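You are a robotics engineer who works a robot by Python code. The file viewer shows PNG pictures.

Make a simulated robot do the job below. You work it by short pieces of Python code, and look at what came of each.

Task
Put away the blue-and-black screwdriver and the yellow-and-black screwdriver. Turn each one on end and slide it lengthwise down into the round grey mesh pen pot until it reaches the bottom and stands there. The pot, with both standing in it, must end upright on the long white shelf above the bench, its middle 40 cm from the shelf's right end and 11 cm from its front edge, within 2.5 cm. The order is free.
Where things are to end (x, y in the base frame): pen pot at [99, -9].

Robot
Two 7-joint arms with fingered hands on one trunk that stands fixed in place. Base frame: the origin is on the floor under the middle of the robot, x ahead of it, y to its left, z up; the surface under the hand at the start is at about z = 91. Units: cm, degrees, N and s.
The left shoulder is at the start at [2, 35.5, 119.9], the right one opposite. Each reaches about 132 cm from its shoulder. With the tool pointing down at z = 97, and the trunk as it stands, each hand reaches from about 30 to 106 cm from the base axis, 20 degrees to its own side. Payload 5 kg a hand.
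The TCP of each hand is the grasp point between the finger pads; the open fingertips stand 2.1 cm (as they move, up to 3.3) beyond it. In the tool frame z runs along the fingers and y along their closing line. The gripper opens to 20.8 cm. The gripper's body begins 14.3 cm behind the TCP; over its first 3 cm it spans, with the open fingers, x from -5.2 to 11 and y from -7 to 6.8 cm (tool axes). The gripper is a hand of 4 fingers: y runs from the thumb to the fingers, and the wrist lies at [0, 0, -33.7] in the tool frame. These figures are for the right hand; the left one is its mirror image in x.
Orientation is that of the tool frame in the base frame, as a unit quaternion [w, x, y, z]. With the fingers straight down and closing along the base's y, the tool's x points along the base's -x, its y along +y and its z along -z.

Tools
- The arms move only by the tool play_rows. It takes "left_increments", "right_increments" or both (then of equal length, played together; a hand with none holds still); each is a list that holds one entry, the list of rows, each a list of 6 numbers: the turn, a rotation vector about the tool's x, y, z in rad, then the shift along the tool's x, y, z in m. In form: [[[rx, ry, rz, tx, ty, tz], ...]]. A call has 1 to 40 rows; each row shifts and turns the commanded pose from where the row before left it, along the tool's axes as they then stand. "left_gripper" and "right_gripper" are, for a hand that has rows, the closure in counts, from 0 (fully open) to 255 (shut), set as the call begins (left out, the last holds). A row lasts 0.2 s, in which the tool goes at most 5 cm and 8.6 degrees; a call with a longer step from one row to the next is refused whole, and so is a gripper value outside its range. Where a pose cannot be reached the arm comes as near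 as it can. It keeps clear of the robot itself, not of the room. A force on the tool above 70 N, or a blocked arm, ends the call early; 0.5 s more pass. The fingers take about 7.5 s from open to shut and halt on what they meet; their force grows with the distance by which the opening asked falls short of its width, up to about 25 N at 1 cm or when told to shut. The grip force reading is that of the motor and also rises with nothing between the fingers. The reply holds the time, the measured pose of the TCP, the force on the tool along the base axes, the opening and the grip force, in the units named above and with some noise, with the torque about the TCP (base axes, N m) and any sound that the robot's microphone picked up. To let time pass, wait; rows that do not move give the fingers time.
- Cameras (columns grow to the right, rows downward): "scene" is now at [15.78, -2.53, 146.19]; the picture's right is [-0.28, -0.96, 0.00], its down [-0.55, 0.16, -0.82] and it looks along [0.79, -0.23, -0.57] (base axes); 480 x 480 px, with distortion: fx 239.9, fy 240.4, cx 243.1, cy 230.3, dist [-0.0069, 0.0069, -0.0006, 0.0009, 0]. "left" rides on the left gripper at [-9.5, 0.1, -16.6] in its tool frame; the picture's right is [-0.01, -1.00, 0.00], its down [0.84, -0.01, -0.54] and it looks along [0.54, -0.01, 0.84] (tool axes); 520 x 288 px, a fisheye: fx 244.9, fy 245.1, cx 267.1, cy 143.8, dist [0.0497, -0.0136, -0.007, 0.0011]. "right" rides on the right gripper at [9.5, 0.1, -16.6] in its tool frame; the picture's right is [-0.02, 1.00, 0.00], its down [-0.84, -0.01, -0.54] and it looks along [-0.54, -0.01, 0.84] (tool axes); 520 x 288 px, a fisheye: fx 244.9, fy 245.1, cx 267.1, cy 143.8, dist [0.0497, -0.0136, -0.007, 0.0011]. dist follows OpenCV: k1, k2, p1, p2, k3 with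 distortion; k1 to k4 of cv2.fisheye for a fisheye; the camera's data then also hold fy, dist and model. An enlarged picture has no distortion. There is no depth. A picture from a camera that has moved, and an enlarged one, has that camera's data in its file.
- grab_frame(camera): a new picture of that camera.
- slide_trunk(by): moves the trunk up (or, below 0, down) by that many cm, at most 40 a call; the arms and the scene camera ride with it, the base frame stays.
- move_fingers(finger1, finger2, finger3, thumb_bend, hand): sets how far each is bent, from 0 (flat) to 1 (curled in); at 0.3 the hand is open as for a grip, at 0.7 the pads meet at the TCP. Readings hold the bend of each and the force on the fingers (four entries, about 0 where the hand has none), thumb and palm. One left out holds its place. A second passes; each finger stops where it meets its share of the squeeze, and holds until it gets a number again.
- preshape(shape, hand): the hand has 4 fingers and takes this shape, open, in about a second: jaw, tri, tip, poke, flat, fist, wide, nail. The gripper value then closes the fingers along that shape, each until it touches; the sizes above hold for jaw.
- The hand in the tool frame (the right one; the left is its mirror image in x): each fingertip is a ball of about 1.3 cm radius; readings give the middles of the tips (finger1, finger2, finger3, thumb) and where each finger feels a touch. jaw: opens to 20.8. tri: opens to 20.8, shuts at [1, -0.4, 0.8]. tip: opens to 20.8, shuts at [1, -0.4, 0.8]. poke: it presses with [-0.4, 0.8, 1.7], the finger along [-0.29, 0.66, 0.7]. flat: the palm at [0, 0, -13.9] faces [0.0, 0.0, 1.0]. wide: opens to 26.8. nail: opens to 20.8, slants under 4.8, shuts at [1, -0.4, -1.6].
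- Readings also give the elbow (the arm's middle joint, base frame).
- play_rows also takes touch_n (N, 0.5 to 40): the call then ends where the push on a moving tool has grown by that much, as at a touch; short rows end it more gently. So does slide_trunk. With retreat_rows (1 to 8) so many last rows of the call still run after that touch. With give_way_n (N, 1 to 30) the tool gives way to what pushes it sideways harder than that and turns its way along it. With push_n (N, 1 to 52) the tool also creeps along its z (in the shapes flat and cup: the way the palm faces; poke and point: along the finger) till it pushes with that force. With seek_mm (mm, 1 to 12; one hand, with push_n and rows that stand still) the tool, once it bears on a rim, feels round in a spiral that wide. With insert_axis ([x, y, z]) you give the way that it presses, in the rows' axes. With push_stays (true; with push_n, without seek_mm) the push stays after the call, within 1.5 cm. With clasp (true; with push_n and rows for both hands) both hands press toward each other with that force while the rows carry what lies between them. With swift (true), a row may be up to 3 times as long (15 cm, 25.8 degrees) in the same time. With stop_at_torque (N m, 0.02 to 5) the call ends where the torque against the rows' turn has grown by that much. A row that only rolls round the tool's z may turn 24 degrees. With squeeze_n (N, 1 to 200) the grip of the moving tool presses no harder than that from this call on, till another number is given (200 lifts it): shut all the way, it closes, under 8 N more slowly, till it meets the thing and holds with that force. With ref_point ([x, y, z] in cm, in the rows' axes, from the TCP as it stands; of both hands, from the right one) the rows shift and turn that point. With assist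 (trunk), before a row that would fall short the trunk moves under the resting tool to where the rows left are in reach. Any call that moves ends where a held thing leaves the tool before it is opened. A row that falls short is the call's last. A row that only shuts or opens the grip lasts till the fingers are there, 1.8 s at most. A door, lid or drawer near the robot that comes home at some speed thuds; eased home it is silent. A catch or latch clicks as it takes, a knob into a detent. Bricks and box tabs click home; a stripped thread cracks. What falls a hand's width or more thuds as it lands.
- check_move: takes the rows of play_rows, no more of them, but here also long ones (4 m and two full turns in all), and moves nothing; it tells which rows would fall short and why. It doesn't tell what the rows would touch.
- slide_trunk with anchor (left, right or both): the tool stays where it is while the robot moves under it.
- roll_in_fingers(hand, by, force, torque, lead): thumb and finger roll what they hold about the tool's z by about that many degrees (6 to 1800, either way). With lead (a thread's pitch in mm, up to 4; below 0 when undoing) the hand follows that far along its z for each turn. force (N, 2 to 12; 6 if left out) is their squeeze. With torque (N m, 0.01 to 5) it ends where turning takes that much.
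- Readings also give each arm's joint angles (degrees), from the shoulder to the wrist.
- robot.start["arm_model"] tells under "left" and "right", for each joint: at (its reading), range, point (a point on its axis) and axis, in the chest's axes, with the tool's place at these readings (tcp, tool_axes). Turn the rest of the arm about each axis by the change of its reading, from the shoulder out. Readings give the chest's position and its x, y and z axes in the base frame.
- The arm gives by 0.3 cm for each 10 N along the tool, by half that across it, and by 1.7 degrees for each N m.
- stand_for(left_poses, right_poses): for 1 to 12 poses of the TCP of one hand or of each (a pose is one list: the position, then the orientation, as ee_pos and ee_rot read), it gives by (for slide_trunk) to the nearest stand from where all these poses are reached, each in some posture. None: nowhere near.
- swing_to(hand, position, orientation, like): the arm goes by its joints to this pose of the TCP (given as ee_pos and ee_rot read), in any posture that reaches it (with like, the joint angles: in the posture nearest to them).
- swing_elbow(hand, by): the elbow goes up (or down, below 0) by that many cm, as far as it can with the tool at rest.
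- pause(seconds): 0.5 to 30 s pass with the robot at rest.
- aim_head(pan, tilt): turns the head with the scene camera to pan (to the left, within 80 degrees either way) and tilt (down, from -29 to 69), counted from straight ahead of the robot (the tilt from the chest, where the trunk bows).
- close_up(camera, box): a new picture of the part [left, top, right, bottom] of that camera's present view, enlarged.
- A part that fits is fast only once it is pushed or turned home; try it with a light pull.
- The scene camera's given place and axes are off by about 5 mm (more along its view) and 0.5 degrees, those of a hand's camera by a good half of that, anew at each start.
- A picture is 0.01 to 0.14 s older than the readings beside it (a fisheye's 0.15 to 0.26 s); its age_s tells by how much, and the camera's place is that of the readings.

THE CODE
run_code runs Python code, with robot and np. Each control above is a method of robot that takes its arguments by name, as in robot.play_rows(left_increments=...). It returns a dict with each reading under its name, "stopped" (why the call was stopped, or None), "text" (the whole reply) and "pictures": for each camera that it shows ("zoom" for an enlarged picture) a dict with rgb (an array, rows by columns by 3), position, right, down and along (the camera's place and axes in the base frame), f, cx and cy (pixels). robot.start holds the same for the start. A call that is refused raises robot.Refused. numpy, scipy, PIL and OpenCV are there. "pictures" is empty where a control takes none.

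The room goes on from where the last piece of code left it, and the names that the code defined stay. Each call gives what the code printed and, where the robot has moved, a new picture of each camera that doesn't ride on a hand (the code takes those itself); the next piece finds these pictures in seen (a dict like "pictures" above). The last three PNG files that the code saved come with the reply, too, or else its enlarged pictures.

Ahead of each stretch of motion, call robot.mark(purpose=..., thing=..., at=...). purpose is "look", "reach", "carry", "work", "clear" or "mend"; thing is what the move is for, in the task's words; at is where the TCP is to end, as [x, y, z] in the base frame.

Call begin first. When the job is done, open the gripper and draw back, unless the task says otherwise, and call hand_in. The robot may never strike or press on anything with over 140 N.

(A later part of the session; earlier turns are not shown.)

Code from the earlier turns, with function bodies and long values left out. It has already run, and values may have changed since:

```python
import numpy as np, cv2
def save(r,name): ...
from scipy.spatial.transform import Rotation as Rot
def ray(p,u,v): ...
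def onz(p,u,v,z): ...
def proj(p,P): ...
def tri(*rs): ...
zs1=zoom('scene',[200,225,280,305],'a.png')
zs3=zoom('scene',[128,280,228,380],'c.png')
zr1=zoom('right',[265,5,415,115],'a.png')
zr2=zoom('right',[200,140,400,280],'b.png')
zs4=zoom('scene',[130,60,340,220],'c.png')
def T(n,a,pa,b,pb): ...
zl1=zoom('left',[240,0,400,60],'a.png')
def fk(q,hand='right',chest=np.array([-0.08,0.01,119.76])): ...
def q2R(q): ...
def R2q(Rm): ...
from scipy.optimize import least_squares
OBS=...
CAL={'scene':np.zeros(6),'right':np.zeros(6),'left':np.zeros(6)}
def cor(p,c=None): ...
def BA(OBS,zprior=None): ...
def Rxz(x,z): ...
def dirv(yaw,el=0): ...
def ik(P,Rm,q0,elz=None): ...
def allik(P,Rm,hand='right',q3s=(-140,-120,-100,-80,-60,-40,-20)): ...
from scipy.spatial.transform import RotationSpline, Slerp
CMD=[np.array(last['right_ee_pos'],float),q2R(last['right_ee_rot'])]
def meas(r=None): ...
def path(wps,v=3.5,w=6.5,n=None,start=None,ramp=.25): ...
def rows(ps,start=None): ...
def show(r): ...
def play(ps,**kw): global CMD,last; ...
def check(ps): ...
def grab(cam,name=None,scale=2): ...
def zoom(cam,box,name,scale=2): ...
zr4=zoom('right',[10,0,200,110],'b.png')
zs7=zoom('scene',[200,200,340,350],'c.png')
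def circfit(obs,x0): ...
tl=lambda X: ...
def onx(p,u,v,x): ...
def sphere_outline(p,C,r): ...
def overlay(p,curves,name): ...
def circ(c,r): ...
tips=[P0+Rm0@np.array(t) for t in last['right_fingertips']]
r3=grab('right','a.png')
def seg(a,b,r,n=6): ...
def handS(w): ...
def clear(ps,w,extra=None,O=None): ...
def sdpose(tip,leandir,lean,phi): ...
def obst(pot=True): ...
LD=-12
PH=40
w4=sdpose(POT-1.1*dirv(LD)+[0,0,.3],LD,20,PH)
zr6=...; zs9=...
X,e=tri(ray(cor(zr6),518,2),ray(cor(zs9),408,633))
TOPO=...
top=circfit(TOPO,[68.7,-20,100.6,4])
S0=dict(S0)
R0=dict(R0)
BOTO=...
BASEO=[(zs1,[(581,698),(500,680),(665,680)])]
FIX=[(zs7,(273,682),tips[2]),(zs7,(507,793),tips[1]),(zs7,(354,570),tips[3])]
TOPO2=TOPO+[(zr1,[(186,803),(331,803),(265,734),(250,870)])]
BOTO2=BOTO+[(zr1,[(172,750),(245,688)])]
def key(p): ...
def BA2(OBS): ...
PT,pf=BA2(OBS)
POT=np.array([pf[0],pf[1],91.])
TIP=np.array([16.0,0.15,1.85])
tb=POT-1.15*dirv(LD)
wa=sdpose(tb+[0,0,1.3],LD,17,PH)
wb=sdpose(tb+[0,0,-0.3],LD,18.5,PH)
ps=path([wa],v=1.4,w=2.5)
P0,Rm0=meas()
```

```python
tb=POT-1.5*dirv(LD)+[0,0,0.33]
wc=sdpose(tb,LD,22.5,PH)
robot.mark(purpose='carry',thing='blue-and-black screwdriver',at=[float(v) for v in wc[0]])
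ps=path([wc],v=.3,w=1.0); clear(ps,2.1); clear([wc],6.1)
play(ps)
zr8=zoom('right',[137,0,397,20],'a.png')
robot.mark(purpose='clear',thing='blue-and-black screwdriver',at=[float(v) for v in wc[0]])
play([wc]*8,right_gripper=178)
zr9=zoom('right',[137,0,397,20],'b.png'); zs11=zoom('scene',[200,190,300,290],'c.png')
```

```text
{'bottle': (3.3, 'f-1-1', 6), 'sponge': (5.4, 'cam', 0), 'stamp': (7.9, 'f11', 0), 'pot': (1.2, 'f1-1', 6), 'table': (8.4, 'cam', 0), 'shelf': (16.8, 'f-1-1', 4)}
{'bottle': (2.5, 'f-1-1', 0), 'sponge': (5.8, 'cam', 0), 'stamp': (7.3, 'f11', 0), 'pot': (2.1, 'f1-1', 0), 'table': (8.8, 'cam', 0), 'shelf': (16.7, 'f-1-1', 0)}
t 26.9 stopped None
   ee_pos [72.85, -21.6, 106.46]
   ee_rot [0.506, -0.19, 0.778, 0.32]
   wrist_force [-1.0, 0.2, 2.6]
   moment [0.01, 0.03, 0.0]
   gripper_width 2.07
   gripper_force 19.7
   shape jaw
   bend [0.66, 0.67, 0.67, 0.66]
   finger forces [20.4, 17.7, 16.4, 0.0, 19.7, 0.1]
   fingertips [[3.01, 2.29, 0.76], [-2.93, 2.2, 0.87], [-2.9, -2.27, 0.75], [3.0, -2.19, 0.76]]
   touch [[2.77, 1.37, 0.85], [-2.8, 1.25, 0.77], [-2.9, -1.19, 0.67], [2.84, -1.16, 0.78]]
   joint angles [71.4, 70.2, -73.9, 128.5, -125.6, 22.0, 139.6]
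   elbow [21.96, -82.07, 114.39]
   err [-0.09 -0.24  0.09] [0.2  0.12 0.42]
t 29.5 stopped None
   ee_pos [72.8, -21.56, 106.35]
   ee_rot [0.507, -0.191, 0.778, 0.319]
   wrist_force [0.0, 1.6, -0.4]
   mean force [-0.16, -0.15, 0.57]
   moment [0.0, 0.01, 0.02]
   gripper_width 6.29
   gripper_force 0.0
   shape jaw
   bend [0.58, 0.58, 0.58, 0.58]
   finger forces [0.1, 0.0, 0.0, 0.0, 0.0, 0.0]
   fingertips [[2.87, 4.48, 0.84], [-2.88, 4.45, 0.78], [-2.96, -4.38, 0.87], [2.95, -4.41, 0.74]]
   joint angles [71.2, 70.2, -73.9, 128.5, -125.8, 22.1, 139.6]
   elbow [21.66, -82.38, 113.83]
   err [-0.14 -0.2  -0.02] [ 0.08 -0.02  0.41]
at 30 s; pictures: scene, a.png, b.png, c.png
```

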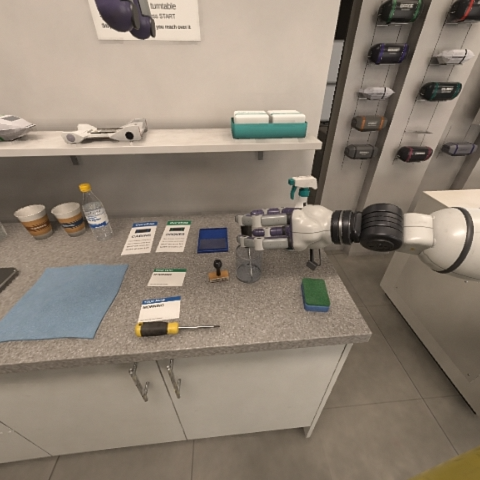

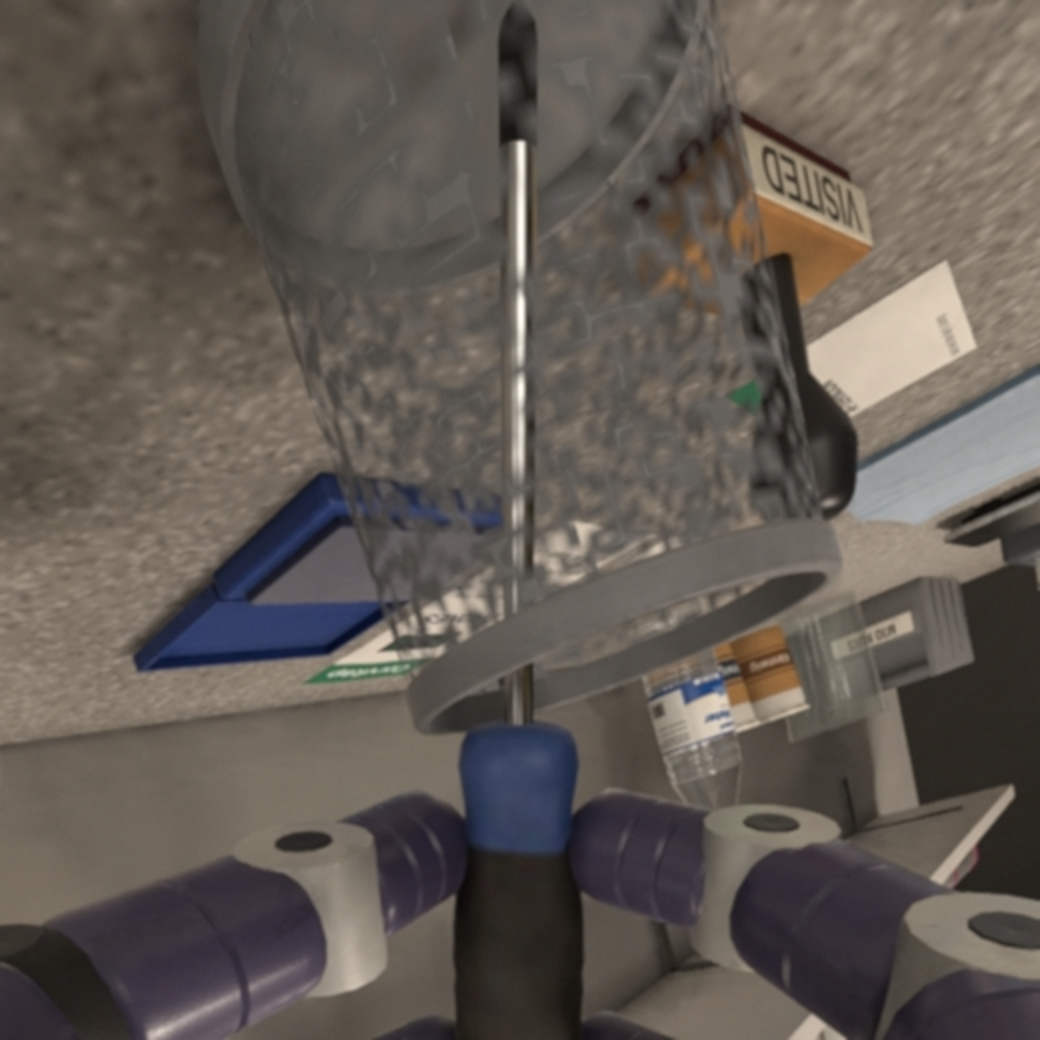

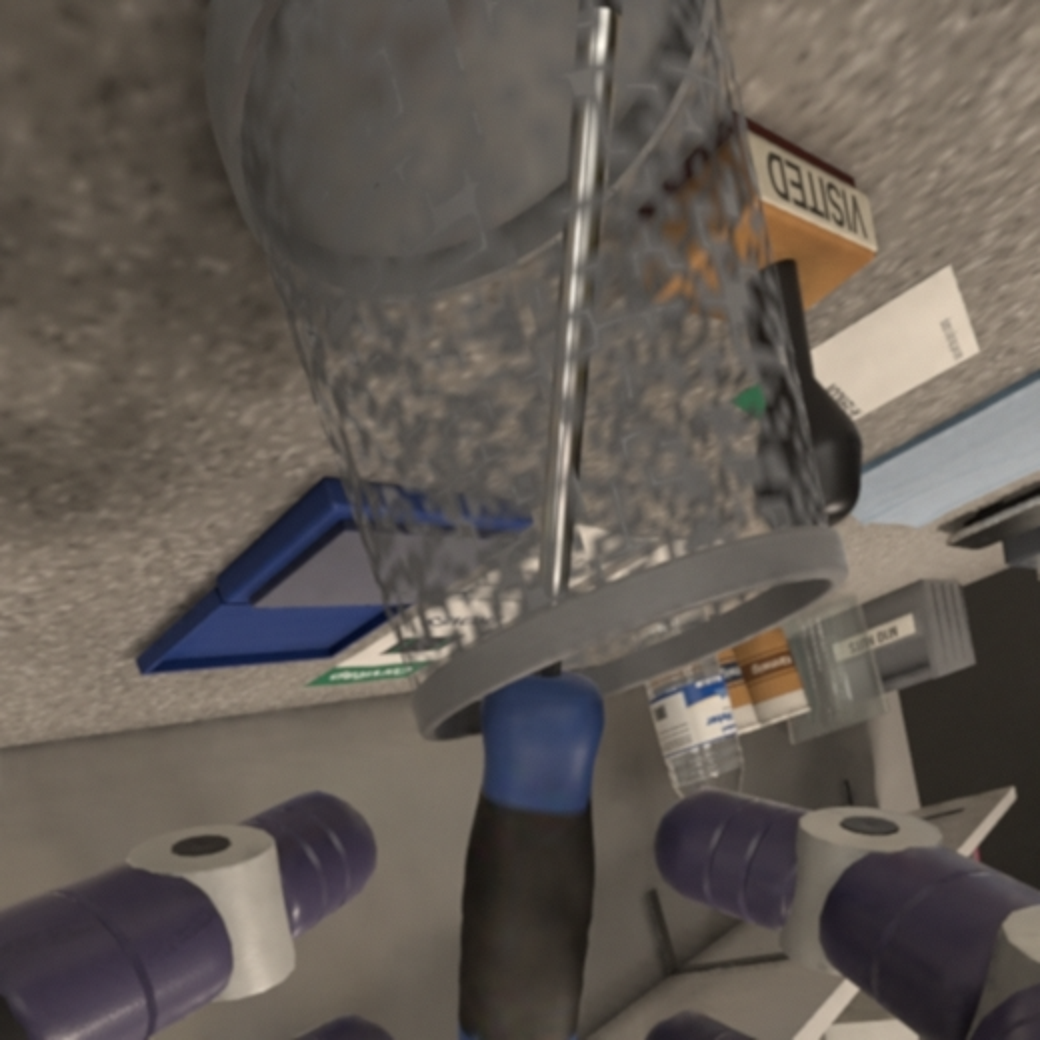

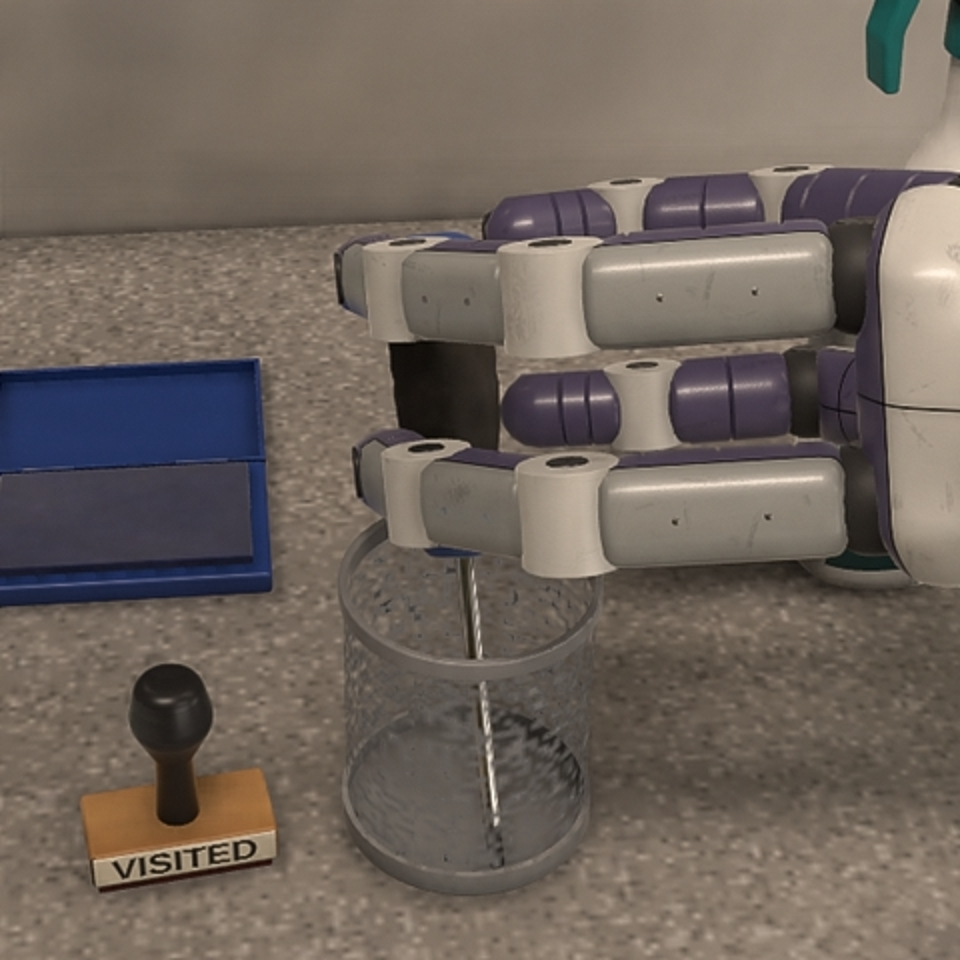

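```python
def line3(p,a,b,q,c,d):
    o1,r1=ray(cor(p),*a);_,r2_=ray(cor(p),*b);o2,r3_=ray(cor(q),*c);_,r4=ray(cor(q),*d)
    n1=np.cross(r1,r2_);n2=np.cross(r3_,r4);v=np.cross(n1,n2);v/=np.linalg.norm(v)
    if v[2]<0:v=-v
    X=np.linalg.solve(np.array([n1,n2,[0,0,1]]),[n1@o1,n2@o2,91.3]); return X,v
bt,bv=line3(zr9,(598,10),(519,1020),zs11,(495,822),(440,345))
print(bt,bt-POT,bv,'lean',np.degrees(np.arccos(bv[2])),'dir',np.degrees(np.arctan2(bv[1],bv[0])))
O=obst(); O['blue']=seg(bt,bt+10*bv,.3,20)+seg(bt+11.2*bv,bt+13*bv,1.35,3)+seg(bt+14.5*bv,bt+19*bv,1.7,6)
O['lefthand']=[(np.array(robot.start['left_ee_pos'])+q2R(robot.start['left_ee_rot'])@np.array(t),1.5) for t in robot.start['left_fingertips']]
c=cor(zr1);yA=onz(c,681,421,92.4);yB=onz(c,799,420,92.7); print(yA,yB)
c=cor(zs3);print(onz(c,384,462,92.4),onz(c,137,475,92.7))
c=cor(zl1);print(onz(c,247,374,92.4),onz(c,116,369,92.7))
d=PT['ytip']-yB; print(np.degrees(np.arctan2(d[1],d[0])))
Gy=np.r_[((yA+yB)/2)[:2],93.4]; Ry=Rxz(dirv(-101.3),[0,0,-1])
sl=Slerp([0,1],Rot.from_matrix([CMD[1],Ry]))
w1=(CMD[0]-4.5*CMD[1][:,2]+[0,0,.5],CMD[1]); w2=(np.array([61.5,-22,109.5]),sl(.2).as_matrix()); w3=(np.array([56.5,-3,107]),sl(.75).as_matrix())
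w1b=(CMD[0]-7*CMD[1][:,2]+[-2,1,1],sl(.04).as_matrix())
ps=path([w1,w1b,w2,w3,(Gy+[0,0,7],Ry)],v=2.6,w=5); check(ps); clear(ps,6.2,O=O); clear(ps[3:],6.2,O=O); clear(ps[7:],6.2,O=O)
```

```text
[ 65.07 -19.89  91.3 ] [-3.86 -0.04  0.3 ] [ 0.51 -0.03  0.86] lean 30.916481790274904 dir -3.0193846842419374
[55.21  5.34 92.4 ] [56.33 11.38 92.7 ]
[54.97  5.23 92.4 ] [56.11 11.24 92.7 ]
[55.    4.96 92.4 ] [56.23 11.01 92.7 ]
-101.3567830507
28 every row is in reach
right fingertips at the last pose, as now bent (base frame): [[50.6, 6.1, 99.7], [51.6, 11.8, 99.7], [60.3, 10.1, 99.6], [59.2, 4.3, 99.6]]
{'bottle': (2.0, 'f-1-1', 2), 'sponge': (5.9, 'cam', 0), 'stamp': (7.5, 'f11', 0), 'pot': (2.1, 'f1-1', 0), 'blue': (1.0, 'f11', 0), 'lefthand': (6.7, 'wrist', 20), 'table': (7.0, 'f11', 27), 'shelf': (16.4, 'f-1-1', 3)}
{'bottle': (2.1, 'f-1-1', 0), 'sponge': (6.9, 'cam', 0), 'stamp': (9.7, 'f11', 0), 'pot': (3.0, 'f1-1', 0), 'blue': (1.9, 'f11', 0), 'lefthand': (6.7, 'wrist', 17), 'table': (7.0, 'f11', 24), 'shelf': (16.4, 'f-1-1', 0)}
{'bottle': (8.1, 'f-1-1', 0), 'sponge': (11.2, 'cam', 0), 'stamp': (9.8, 'f1-1', 10), 'pot': (4.8, 'f1-1', 3), 'blue': (6.1, 'f-1-1', 0), 'lefthand': (6.7, 'wrist', 13), 'table': (7.0, 'f11', 20), 'shelf': (18.5, 'f-1-1', 0)}
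at 30 s; pictures: scene
```

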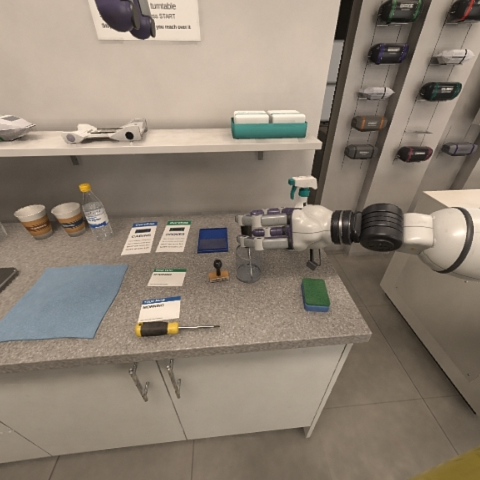

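```python
Gy=np.array([55.65,8.35,93.4])
w2=(np.array([61.5,-22,108.5]),sl(.2).as_matrix()); w3=(np.array([56.5,-3,104.5]),sl(.75).as_matrix())
ps=path([w1,w1b,w2,w3,(Gy+[0,0,6],Ry)],v=2.6,w=5); clear(ps,6.2,O=O)
r=robot.check_move(right_increments=[rows(ps)]); print(r['text'])
if 'every row is in reach' in r['text']:
    robot.mark(purpose='reach',thing='yellow-and-black screwdriver',at=[float(v) for v in Gy])
    play(ps)
    zr10=zoom('right',[160,20,370,130],'a.png'); zs12=zoom('scene',[200,190,300,290],'b.png'); zs13=zoom('scene',[110,250,230,370],'c.png')
```

```text
{'bottle': (2.0, 'f-1-1', 2), 'sponge': (5.9, 'cam', 0), 'stamp': (7.5, 'f11', 0), 'pot': (2.1, 'f1-1', 0), 'blue': (1.0, 'f11', 0), 'lefthand': (8.7, 'wrist', 21), 'table': (6.0, 'f11', 27), 'shelf': (16.4, 'f-1-1', 3)}
every row is in reach
right fingertips at the last pose, as now bent (base frame): [[50.5, 6.1, 98.7], [51.5, 11.9, 98.7], [60.2, 10.2, 98.6], [59.1, 4.4, 98.6]]
t 35.6 stopped None
   ee_pos [55.49, 8.18, 99.42]
   ee_rot [-0.002, -0.638, 0.77, 0.003]
   wrist_force [0.3, 1.1, -1.1]
   moment [0.0, 0.01, 0.02]
   gripper_width 6.29
   gripper_force 0.0
   shape jaw
   bend [0.58, 0.58, 0.58, 0.58]
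   finger forces [0.0, 0.0, 0.0, 0.0, 0.0, 0.1]
   fingertips [[2.87, 4.48, 0.84], [-2.88, 4.45, 0.78], [-2.96, -4.38, 0.87], [2.95, -4.41, 0.74]]
   joint angles [102.1, 7.9, -87.9, 97.3, -77.3, 92.1, 100.6]
   elbow [52.2, -38.75, 130.65]
   err [-0.16 -0.17  0.02] [0.12 0.4  0.59]
at 36 s; pictures: scene, a.png, b.png, c.png
```

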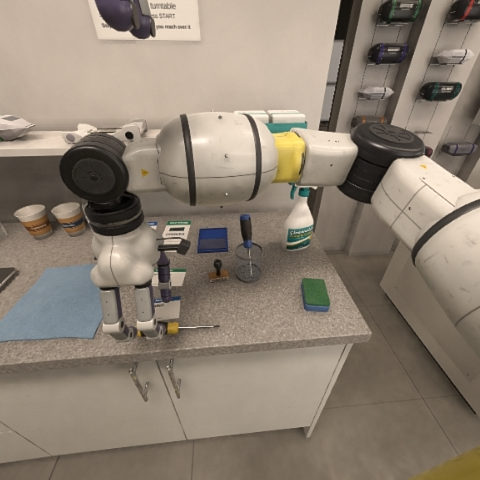

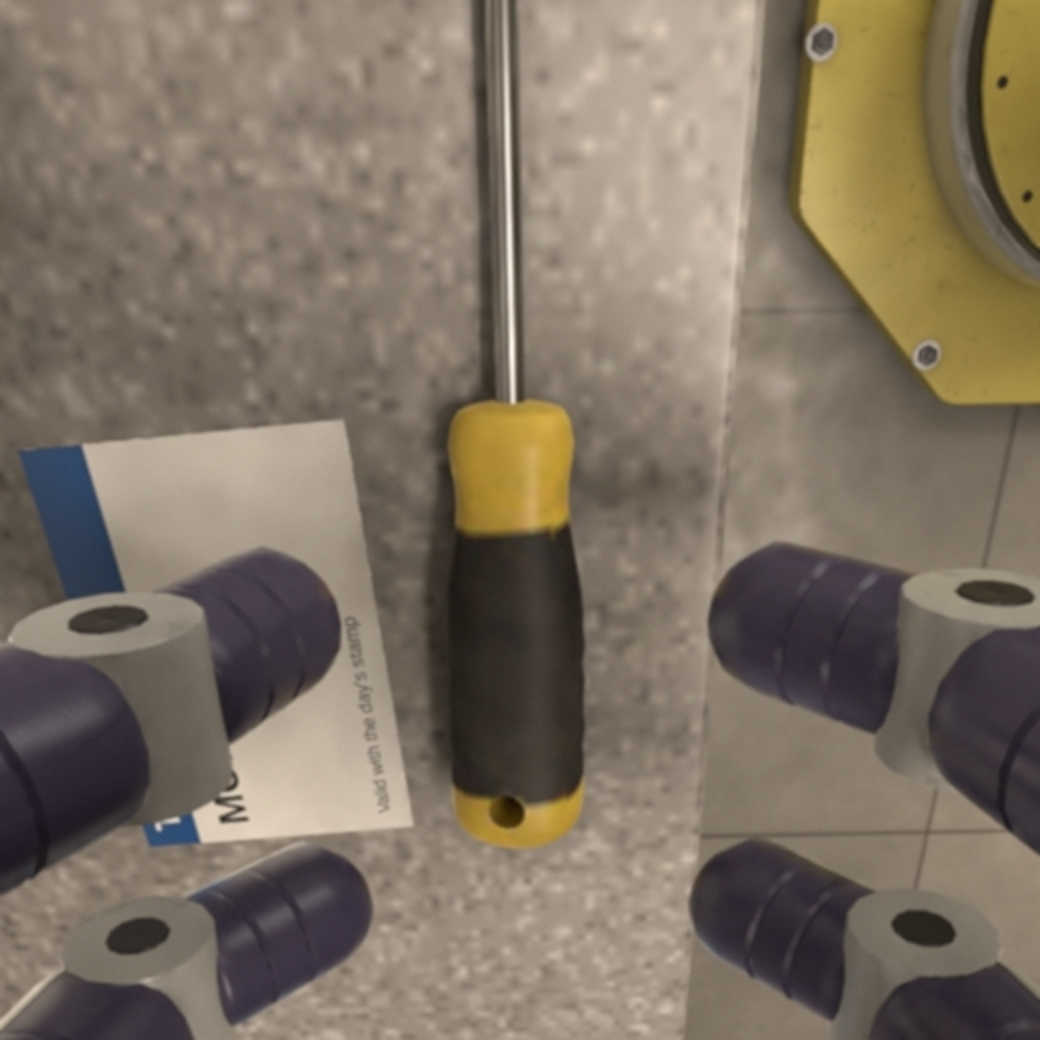

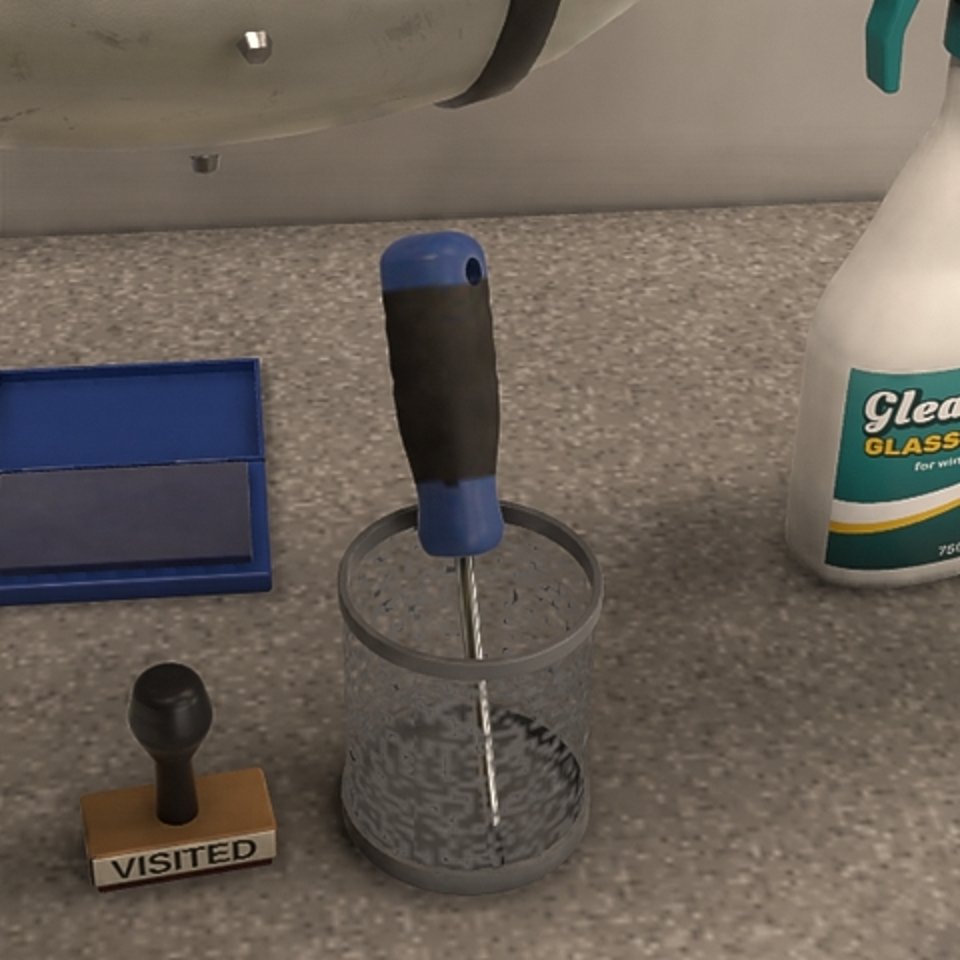

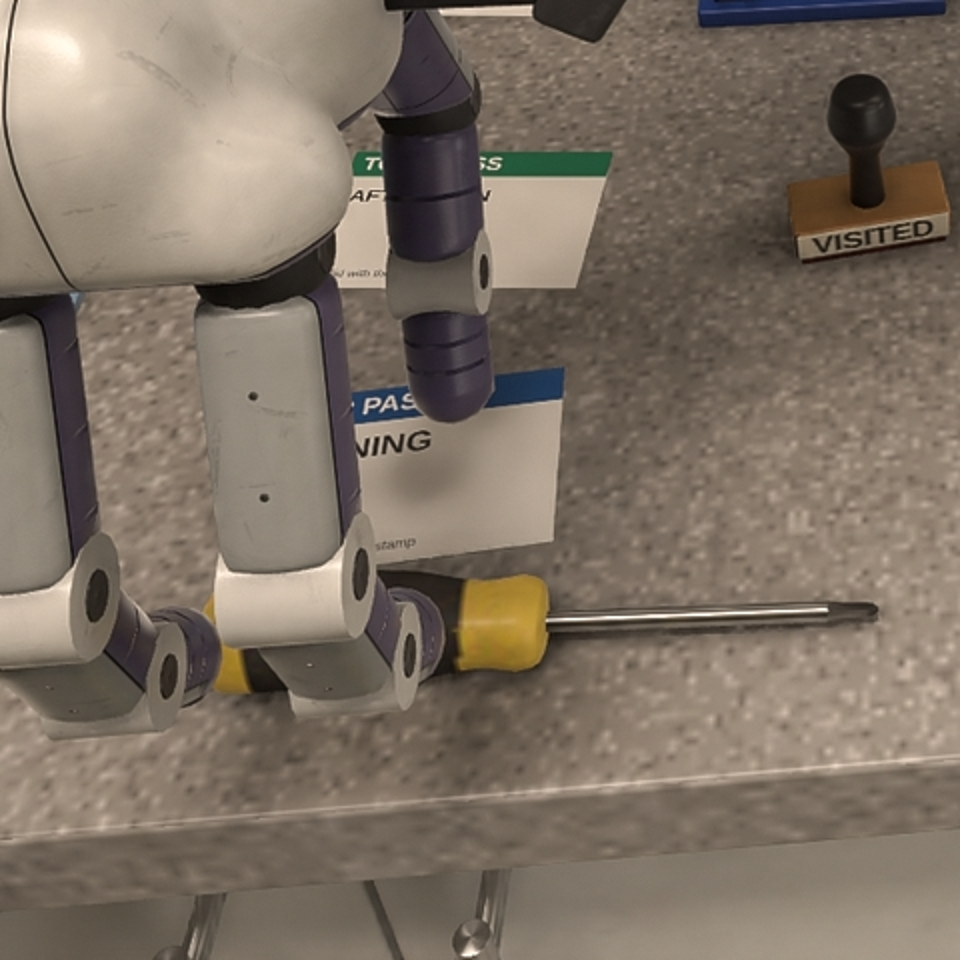

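```python
P0,Rm0=meas(); c=cor(zr10)
A=onz(c,512,525,92.4);B=onz(c,518,785,92.65);Cc=onz(c,501,0,91.75)
print(A,B,tl(A),tl(B),tl(Cc)); d=Cc-B; yw=np.degrees(np.arctan2(d[1],d[0])); print(yw)
Gy=(A+B)/2; Gy[2]=93.56; Ry=Rxz(dirv((yw-101.3)/2),[0,0,-1]); print(Gy)
assert np.linalg.norm(Gy[:2]-[55.65,8.35])<0.8
robot.mark(purpose='reach',thing='yellow-and-black screwdriver',at=[float(v) for v in Gy])
play(path([(Gy+[0,0,2.5],Ry),(Gy,Ry)],v=0.9,ramp=.35))
```

```text
[55.05  4.97 92.4 ] [56.23 11.25 92.65] [ 3.24 -0.21  7.02] [-3.15 -0.21  6.77] [12.38 -0.21  7.66]
-100.70909239620475
[55.64  8.11 93.56]
t 38.0 stopped None
   ee_pos [55.42, 7.84, 93.49]
   ee_rot [-0.002, -0.638, 0.77, 0.003]
   wrist_force [0.9, 0.4, 0.0]
   moment [0.03, -0.02, 0.01]
   gripper_width 6.29
   gripper_force 0.1
   shape jaw
   bend [0.58, 0.58, 0.58, 0.58]
   finger forces [0.0, 0.1, 0.1, 0.0, 0.0, 0.0]
   fingertips [[2.87, 4.48, 0.84], [-2.88, 4.45, 0.78], [-2.96, -4.38, 0.87], [2.95, -4.41, 0.74]]
   joint angles [98.8, 8.4, -90.8, 99.2, -81.0, 89.0, 101.3]
   elbow [52.55, -39.29, 127.17]
   err [-0.22 -0.27 -0.07] [0.12 0.4  0.29]
at 38 s; pictures: scene
```

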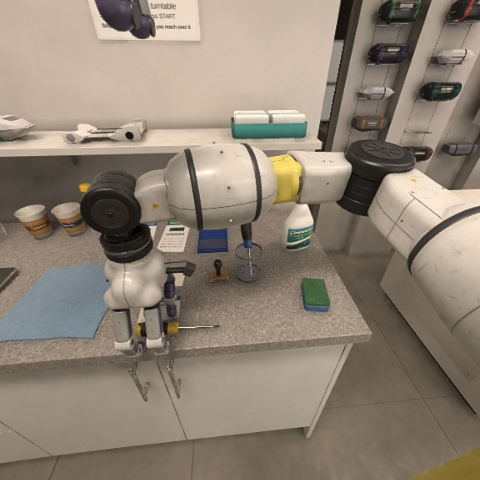

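```python
CMD=list(meas())
ps=path([(Gy,Ry)],n=3,ramp=0); ps+=[ps[-1]]*4
play(ps,right_gripper=255,squeeze_n=20)
zr11=zoom('right',[127,0,407,20],'a.png'); zs14=zoom('scene',[110,250,230,370],'b.png')
```

```text
t 39.8 stopped None
   ee_pos [55.49, 8.02, 93.64]
   ee_rot [0.001, -0.638, 0.77, 0.0]
   wrist_force [0.3, 0.5, 0.2]
   mean force [0.05, -0.04, 0.06]
   moment [0.0, 0.01, 0.01]
   gripper_width 2.28
   gripper_force 14.0
   shape jaw
   bend [0.65, 0.64, 0.66, 0.66]
   finger forces [1.7, 1.3, 1.3, 0.1, 1.7, 0.1]
   fingertips [[2.93, 2.51, 0.77], [-2.89, 2.7, 0.8], [-2.9, -2.35, 0.87], [3.0, -2.35, 0.88]]
   touch [[2.7, 1.43, 1.1], [-2.33, 1.79, 0.97], [-2.27, -1.54, 0.83], [2.78, -1.26, 1.11]]
   joint angles [99.0, 8.0, -90.9, 98.9, -81.3, 89.0, 101.5]
   elbow [52.62, -38.78, 127.61]
   err [-0.15 -0.09  0.08] [ 0.07 -0.09  0.29]
at 40 s; pictures: scene, a.png, b.png
```

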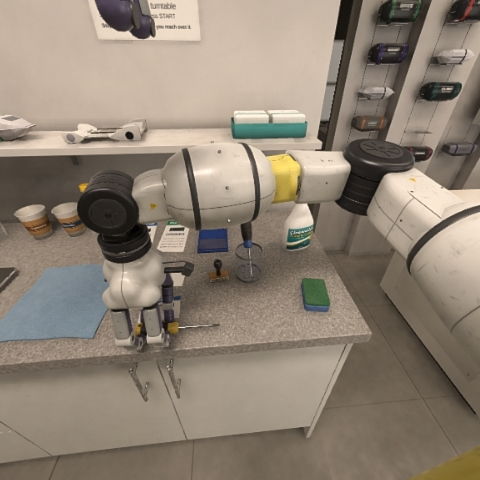

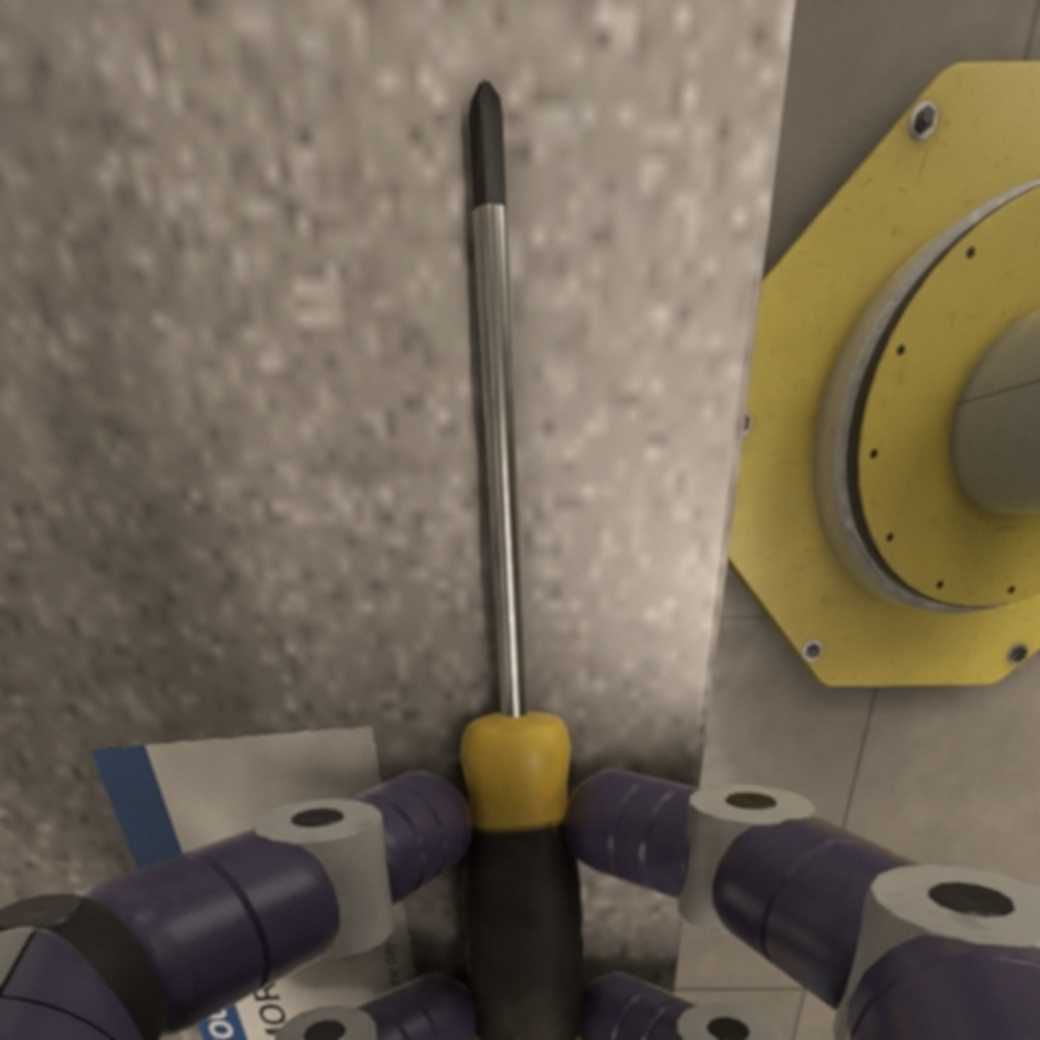

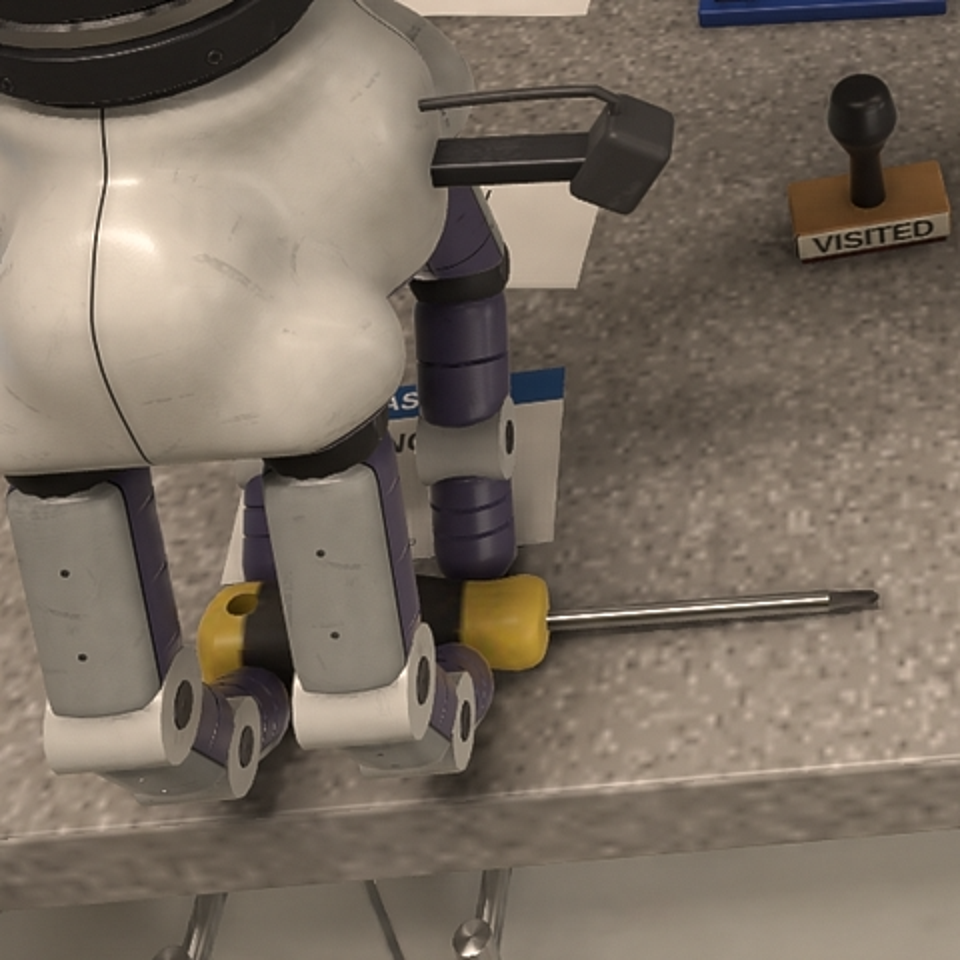

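```python
last=robot.pause(seconds=0.5); show(last)
zr11=zoom('right',[127,0,407,20],'a.png'); zs14=zoom('scene',[110,250,230,370],'b.png')
```

```text
t 40.3 stopped None
   ee_pos [55.49, 8.01, 93.61]
   ee_rot [0.001, -0.638, 0.77, 0.0]
   wrist_force [-0.9, 0.8, -0.1]
   mean force [0.02, 0.49, 0.33]
   moment [0.0, -0.02, 0.01]
   gripper_width 2.24
   gripper_force 13.9
   shape jaw
   bend [0.66, 0.65, 0.67, 0.66]
   finger forces [13.3, 10.4, 10.5, 0.0, 11.7, 0.0]
   fingertips [[2.93, 2.28, 0.82], [-2.93, 2.69, 0.66], [-2.91, -2.11, 0.83], [2.99, -2.23, 0.84]]
   touch [[2.79, 1.39, 1.0], [-2.65, 1.7, 1.01], [-2.29, -1.34, 0.65], [2.79, -1.18, 1.08]]
   joint angles [99.0, 8.0, -90.9, 98.9, -81.3, 89.0, 101.4]
   elbow [52.62, -38.78, 127.61]
at 40 s; pictures: scene, a.png, b.png
```

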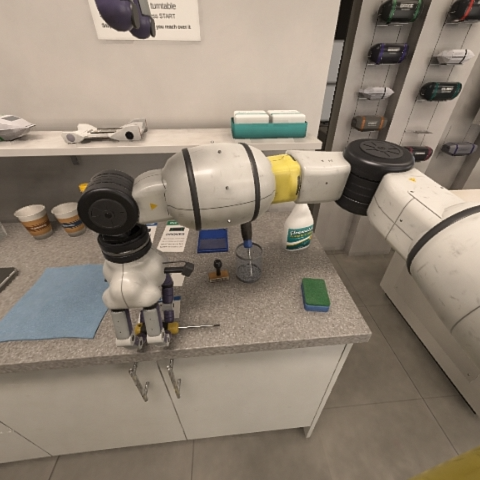

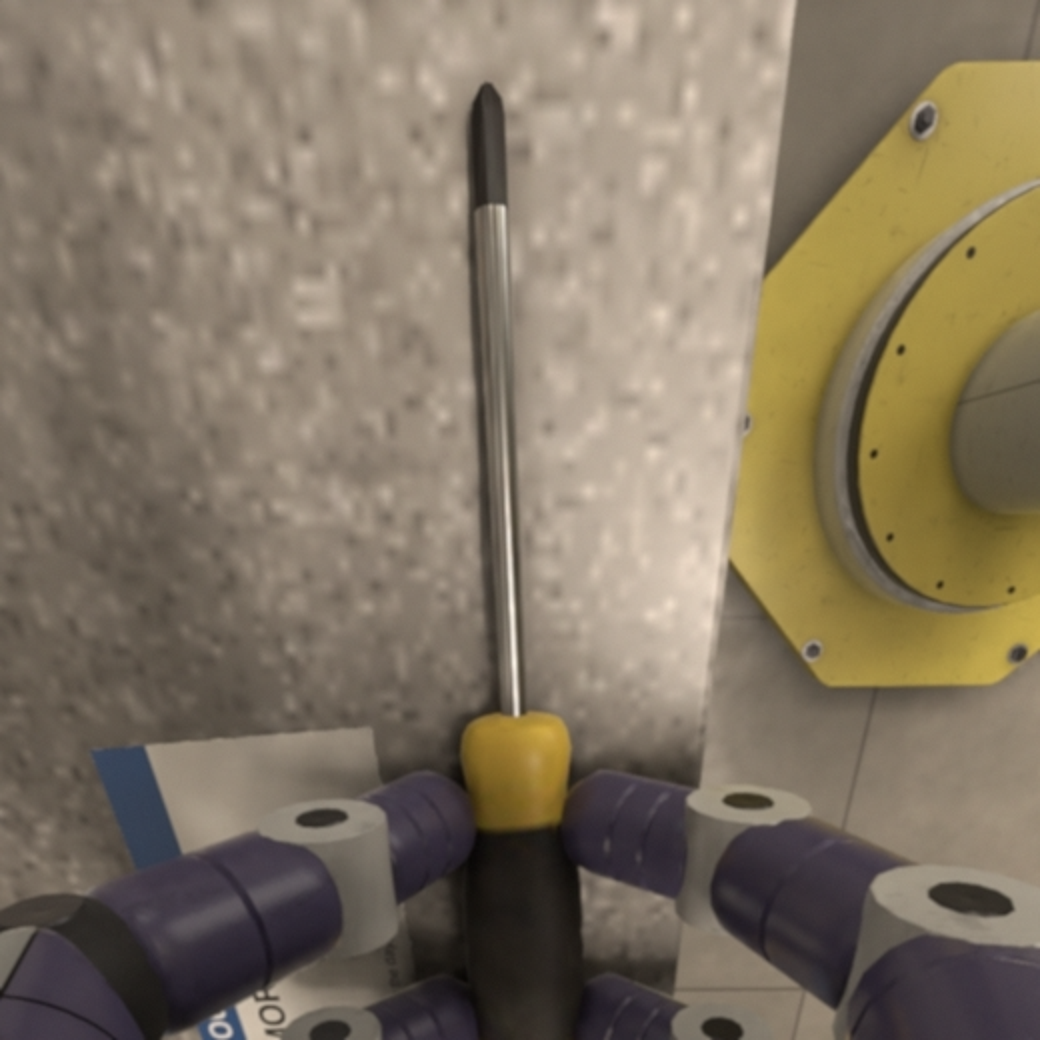

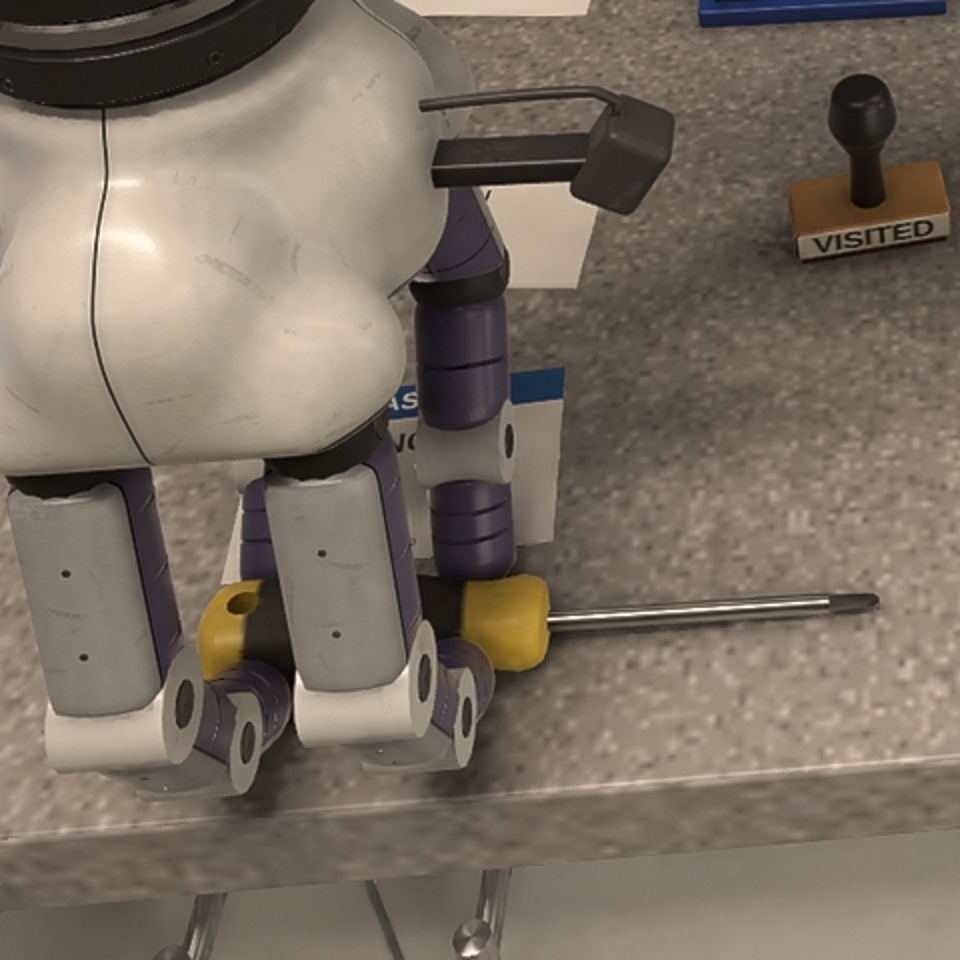

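```python
P0,Rm0=meas(); CMD=[P0,Rm0]
X,e=tri(ray(cor(zr11),487,83),ray(cor(zs14),880,601)); print(X,e,tl(X))
X2,e=tri(ray(cor(zr11),513,716),ray(cor(zs14),546,623)); print(X2,e,tl(X2))
TIP=tl(X); HC=np.array([0,0.17,1.0])
def sdpose(tip,leandir,lean,phi):
    ax=TIP-HC; ax/=np.linalg.norm(ax)
    Rt=Rxz(ax,[0,0,1]); Rw=Rxz(-dirv(leandir,90-lean),dirv(phi)); Rm=Rw@Rt.T
    return np.array(tip)-Rm@TIP,Rm
def sdS():
    u=(HC-TIP)/np.linalg.norm(HC-TIP)
    return {'shaft':seg(TIP+.3*u,TIP+10*u,.3,30),'handle':seg(TIP+11.2*u,TIP+13*u,1.4,3)+seg(TIP+14.5*u,TIP+19.2*u,1.7,6)}
s=cor(zs12); pp=np.array([onz(s,*q,100.43)[:2] for q in ((343,582),(598,582),(470,664),(520,508),(400,512))])
cf=least_squares(lambda c_:np.linalg.norm(pp-c_,axis=1)-3.98,[69,-20]); print('pot now',cf.x,cf.fun)
POT=np.r_[cf.x,91.]
O.update(obst())
LD=145;PH=68
side=dirv(LD+90)
w1=(CMD[0]+[0,-.3,7],CMD[1])
w3=sdpose(POT+1.7*side+0.3*dirv(LD)+[0,0,12.3],LD,8,PH)
sl=Slerp([0,1],Rot.from_matrix([CMD[1],w3[1]]))
w1=(CMD[0]+[0,-.3,4],CMD[1])
w1b=(np.array([56.5,2,106.]),sl(.25).as_matrix())
w2=(np.array([60.5,-13,117.]),sl(.7).as_matrix())
ps=path([w1,w1b,w2,w3],v=3,w=5); clear(ps[3:],2.3,sdS(),O)
for p,Rm in ps[::2]: print(p,p+Rm@TIP,p-33.7*Rm[:,2])
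wm=sdpose(POT+1.6*side-0.9*dirv(LD)+[0,0,6],LD,16,PH)
wa=sdpose(POT+1.1*side-2.75*dirv(LD)+[0,0,1.3],LD,25.5,PH)
wb=sdpose(POT+1.0*side-3.15*dirv(LD)+[0,0,.3],LD,28.5,PH)
ps2=path([wm,wa],start=w3,v=1.4,w=2.5); clear(ps2,2.3,sdS(),O); clear(ps2,2.3,None,O); clear([wb],2.3,sdS(),O); clear([wb],6,None,O); clear([wb],11,None,O)
print(robot.check_move(right_increments=[rows(ps+ps2[::2]+[wb])])['text'])
```

```text
[52.8  -7.42 91.51] [0.06, 0.06] [15.66 -0.22  2.07]
[54.49  2.74 92.05] [0.08, 0.08] [5.36 0.   1.55]
pot now [ 68.97 -19.92] [-0.04 -0.02  0.04 -0.    0.05]
{'bottle': (5.7, 'f1-1', 21), 'sponge': (14.8, 'cam', 21), 'stamp': (10.7, 'shaft', 20), 'pot': (2.5, 'shaft', 16), 'blue': (2.5, 'shaft', 21), 'lefthand': (7.5, 'wrist', 4), 'table': (3.6, 'handle', 0), 'shelf': (12.4, 'f-1-1', 21)}
[55.49  8.   93.85] [52.8  -7.42 91.75] [ 55.44   7.96 127.55]
[55.49  7.91 95.76] [52.8  -7.52 93.66] [ 55.44   7.86 129.46]
[55.54  7.21 99.5 ] [52.85 -8.17 97.09] [ 55.25   6.52 133.19]
[ 55.93   4.89 103.05] [53.32 -9.92 98.22] [ 53.8   -0.81 136.19]
[ 56.45   2.26 105.73] [ 54.05 -11.54  98.41] [ 52.32  -8.71 137.32]
[ 57.19  -1.32 109.25] [ 55.14 -13.71  99.67] [ 51.12 -17.19 138.36]
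[ 58.14  -5.42 112.63] [ 56.62 -16.07 101.06] [ 50.28 -25.72 138.36]
[ 59.29  -9.57 115.39] [ 58.43 -18.18 102.17] [ 49.83 -33.66 136.97]
[ 60.65 -13.36 117.13] [ 60.54 -19.7  102.66] [ 49.82 -40.5  133.92]
[ 62.49 -16.66 118.21] [ 63.21 -20.57 102.92] [ 50.55 -46.   129.72]
[ 64.25 -19.06 118.78] [ 65.68 -20.95 103.16] [ 51.64 -49.51 125.8 ]
[ 65.36 -20.42 118.95] [ 67.23 -21.1  103.27] [ 52.46 -51.26 123.2 ]
[ 65.73 -20.86 118.97] [ 67.75 -21.14 103.3 ] [ 52.75 -51.78 122.29]
{'bottle': (5.7, 'f1-1', 0), 'sponge': (3.8, 'cam', 11), 'stamp': (8.0, 'handle', 11), 'pot': (0.8, 'shaft', 11), 'blue': (0.3, 'shaft', 11), 'lefthand': (33.0, 'f-11', 0), 'table': (1.3, 'shaft', 11), 'shelf': (12.4, 'f-1-1', 0)}
{'bottle': (5.7, 'f1-1', 0), 'sponge': (3.8, 'cam', 11), 'stamp': (8.5, 'f11', 11), 'pot': (1.2, 'f11', 11), 'blue': (1.4, 'f1-1', 11), 'lefthand': (33.0, 'f-11', 0), 'table': (6.8, 'cam', 11), 'shelf': (12.4, 'f-1-1', 0)}
{'bottle': (9.2, 'f1-1', 0), 'sponge': (2.7, 'cam', 0), 'stamp': (7.3, 'handle', 0), 'pot': (0.1, 'f11', 0), 'blue': (0.1, 'shaft', 0), 'lefthand': (43.8, 'handle', 0), 'table': (0.3, 'shaft', 0), 'shelf': (19.9, 'f-1-1', 0)}
{'bottle': (8.4, 'f1-1', 0), 'sponge': (2.7, 'cam', 0), 'stamp': (7.9, 'f11', 0), 'pot': (1.3, 'f11', 0), 'blue': (0.0, 'f1-1', 0), 'lefthand': (44.6, 'f-11', 0), 'table': (5.6, 'cam', 0), 'shelf': (19.1, 'f-1-1', 0)}
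{'bottle': (7.3, 'f1-1', 0), 'sponge': (2.7, 'cam', 0), 'stamp': (8.6, 'f11', 0), 'pot': (3.5, 'f11', 0), 'blue': (-0.9, 'f1-1', 0), 'lefthand': (44.8, 'f-11', 0), 'table': (5.6, 'cam', 0), 'shelf': (17.9, 'f-1-1', 0)}
every row is in reach
right fingertips at the last pose, as now bent (base frame): [[63.9, -18.5, 101.7], [61.6, -16.6, 106.7], [65.6, -18.1, 108.8], [67.7, -20.1, 103.6]]
at 40 s; pictures: scene
```

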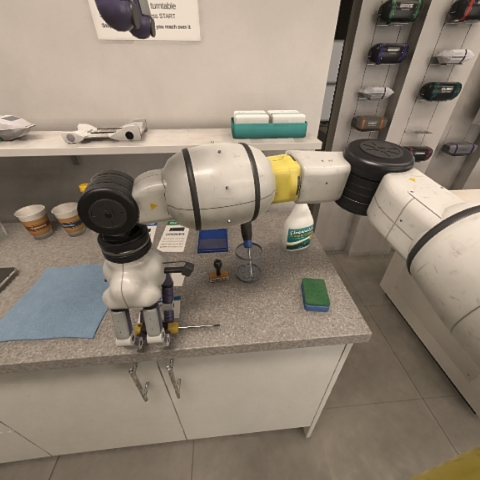

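```python
O2={k:O[k] for k in ('pot','blue','sponge','bottle')}
import io,contextlib
def cl(ps,w,extra=None,only=False):
    global handS
    b=io.StringIO(); h=handS
    if only: handS=lambda w:{}
    with contextlib.redirect_stdout(b): clear(ps,w,extra,O2)
    handS=h
    d=eval(b.getvalue()); return {k:d[k][0] for k in ('pot','blue','sponge')}
for LD in (145,160):
  for PH in (60,70):
    for off,lean in ((2.0,23.5),(2.6,26)):
        w=sdpose(POT+1.05*dirv(LD+90)-off*dirv(LD)+[0,0,.3],LD,lean,PH)
        print(LD,PH,off,lean,'sd',cl([w],2.3,sdS(),True),'shut',cl([w],2.3),'4.6',cl([w],4.6))
```

```text
145 60 2.0 23.5 sd {'pot': 0.2, 'blue': -0.0, 'sponge': 14.5} shut {'pot': 0.7, 'blue': 1.5, 'sponge': 1.9} 4.6 {'pot': 1.2, 'blue': 0.9, 'sponge': 1.9}
145 60 2.6 26 sd {'pot': 0.2, 'blue': 0.1, 'sponge': 14.6} shut {'pot': 0.4, 'blue': 1.4, 'sponge': 1.7} 4.6 {'pot': 0.9, 'blue': 0.8, 'sponge': 1.7}
145 70 2.0 23.5 sd {'pot': 0.2, 'blue': -0.0, 'sponge': 14.5} shut {'pot': 0.7, 'blue': 1.2, 'sponge': 3.2} 4.6 {'pot': 1.3, 'blue': 0.5, 'sponge': 3.2}
145 70 2.6 26 sd {'pot': 0.2, 'blue': 0.1, 'sponge': 14.6} shut {'pot': 0.4, 'blue': 1.2, 'sponge': 3.1} 4.6 {'pot': 1.0, 'blue': 0.5, 'sponge': 3.1}
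160 60 2.0 23.5 sd {'pot': 0.2, 'blue': 0.1, 'sponge': 14.8} shut {'pot': 0.6, 'blue': 1.7, 'sponge': 0.2} 4.6 {'pot': 1.1, 'blue': 1.2, 'sponge': 0.2}
160 60 2.6 26 sd {'pot': 0.2, 'blue': 0.2, 'sponge': 14.9} shut {'pot': 0.3, 'blue': 1.6, 'sponge': -0.1} 4.6 {'pot': 0.8, 'blue': 1.1, 'sponge': -0.1}
160 70 2.0 23.5 sd {'pot': 0.2, 'blue': 0.1, 'sponge': 14.8} shut {'pot': 0.7, 'blue': 1.4, 'sponge': 1.7} 4.6 {'pot': 1.2, 'blue': 0.8, 'sponge': 1.7}
160 70 2.6 26 sd {'pot': 0.2, 'blue': 0.2, 'sponge': 14.9} shut {'pot': 0.4, 'blue': 1.3, 'sponge': 1.7} 4.6 {'pot': 0.9, 'blue': 0.7, 'sponge': 1.7}
at 40 s; pictures: none, as the robot has not moved
```

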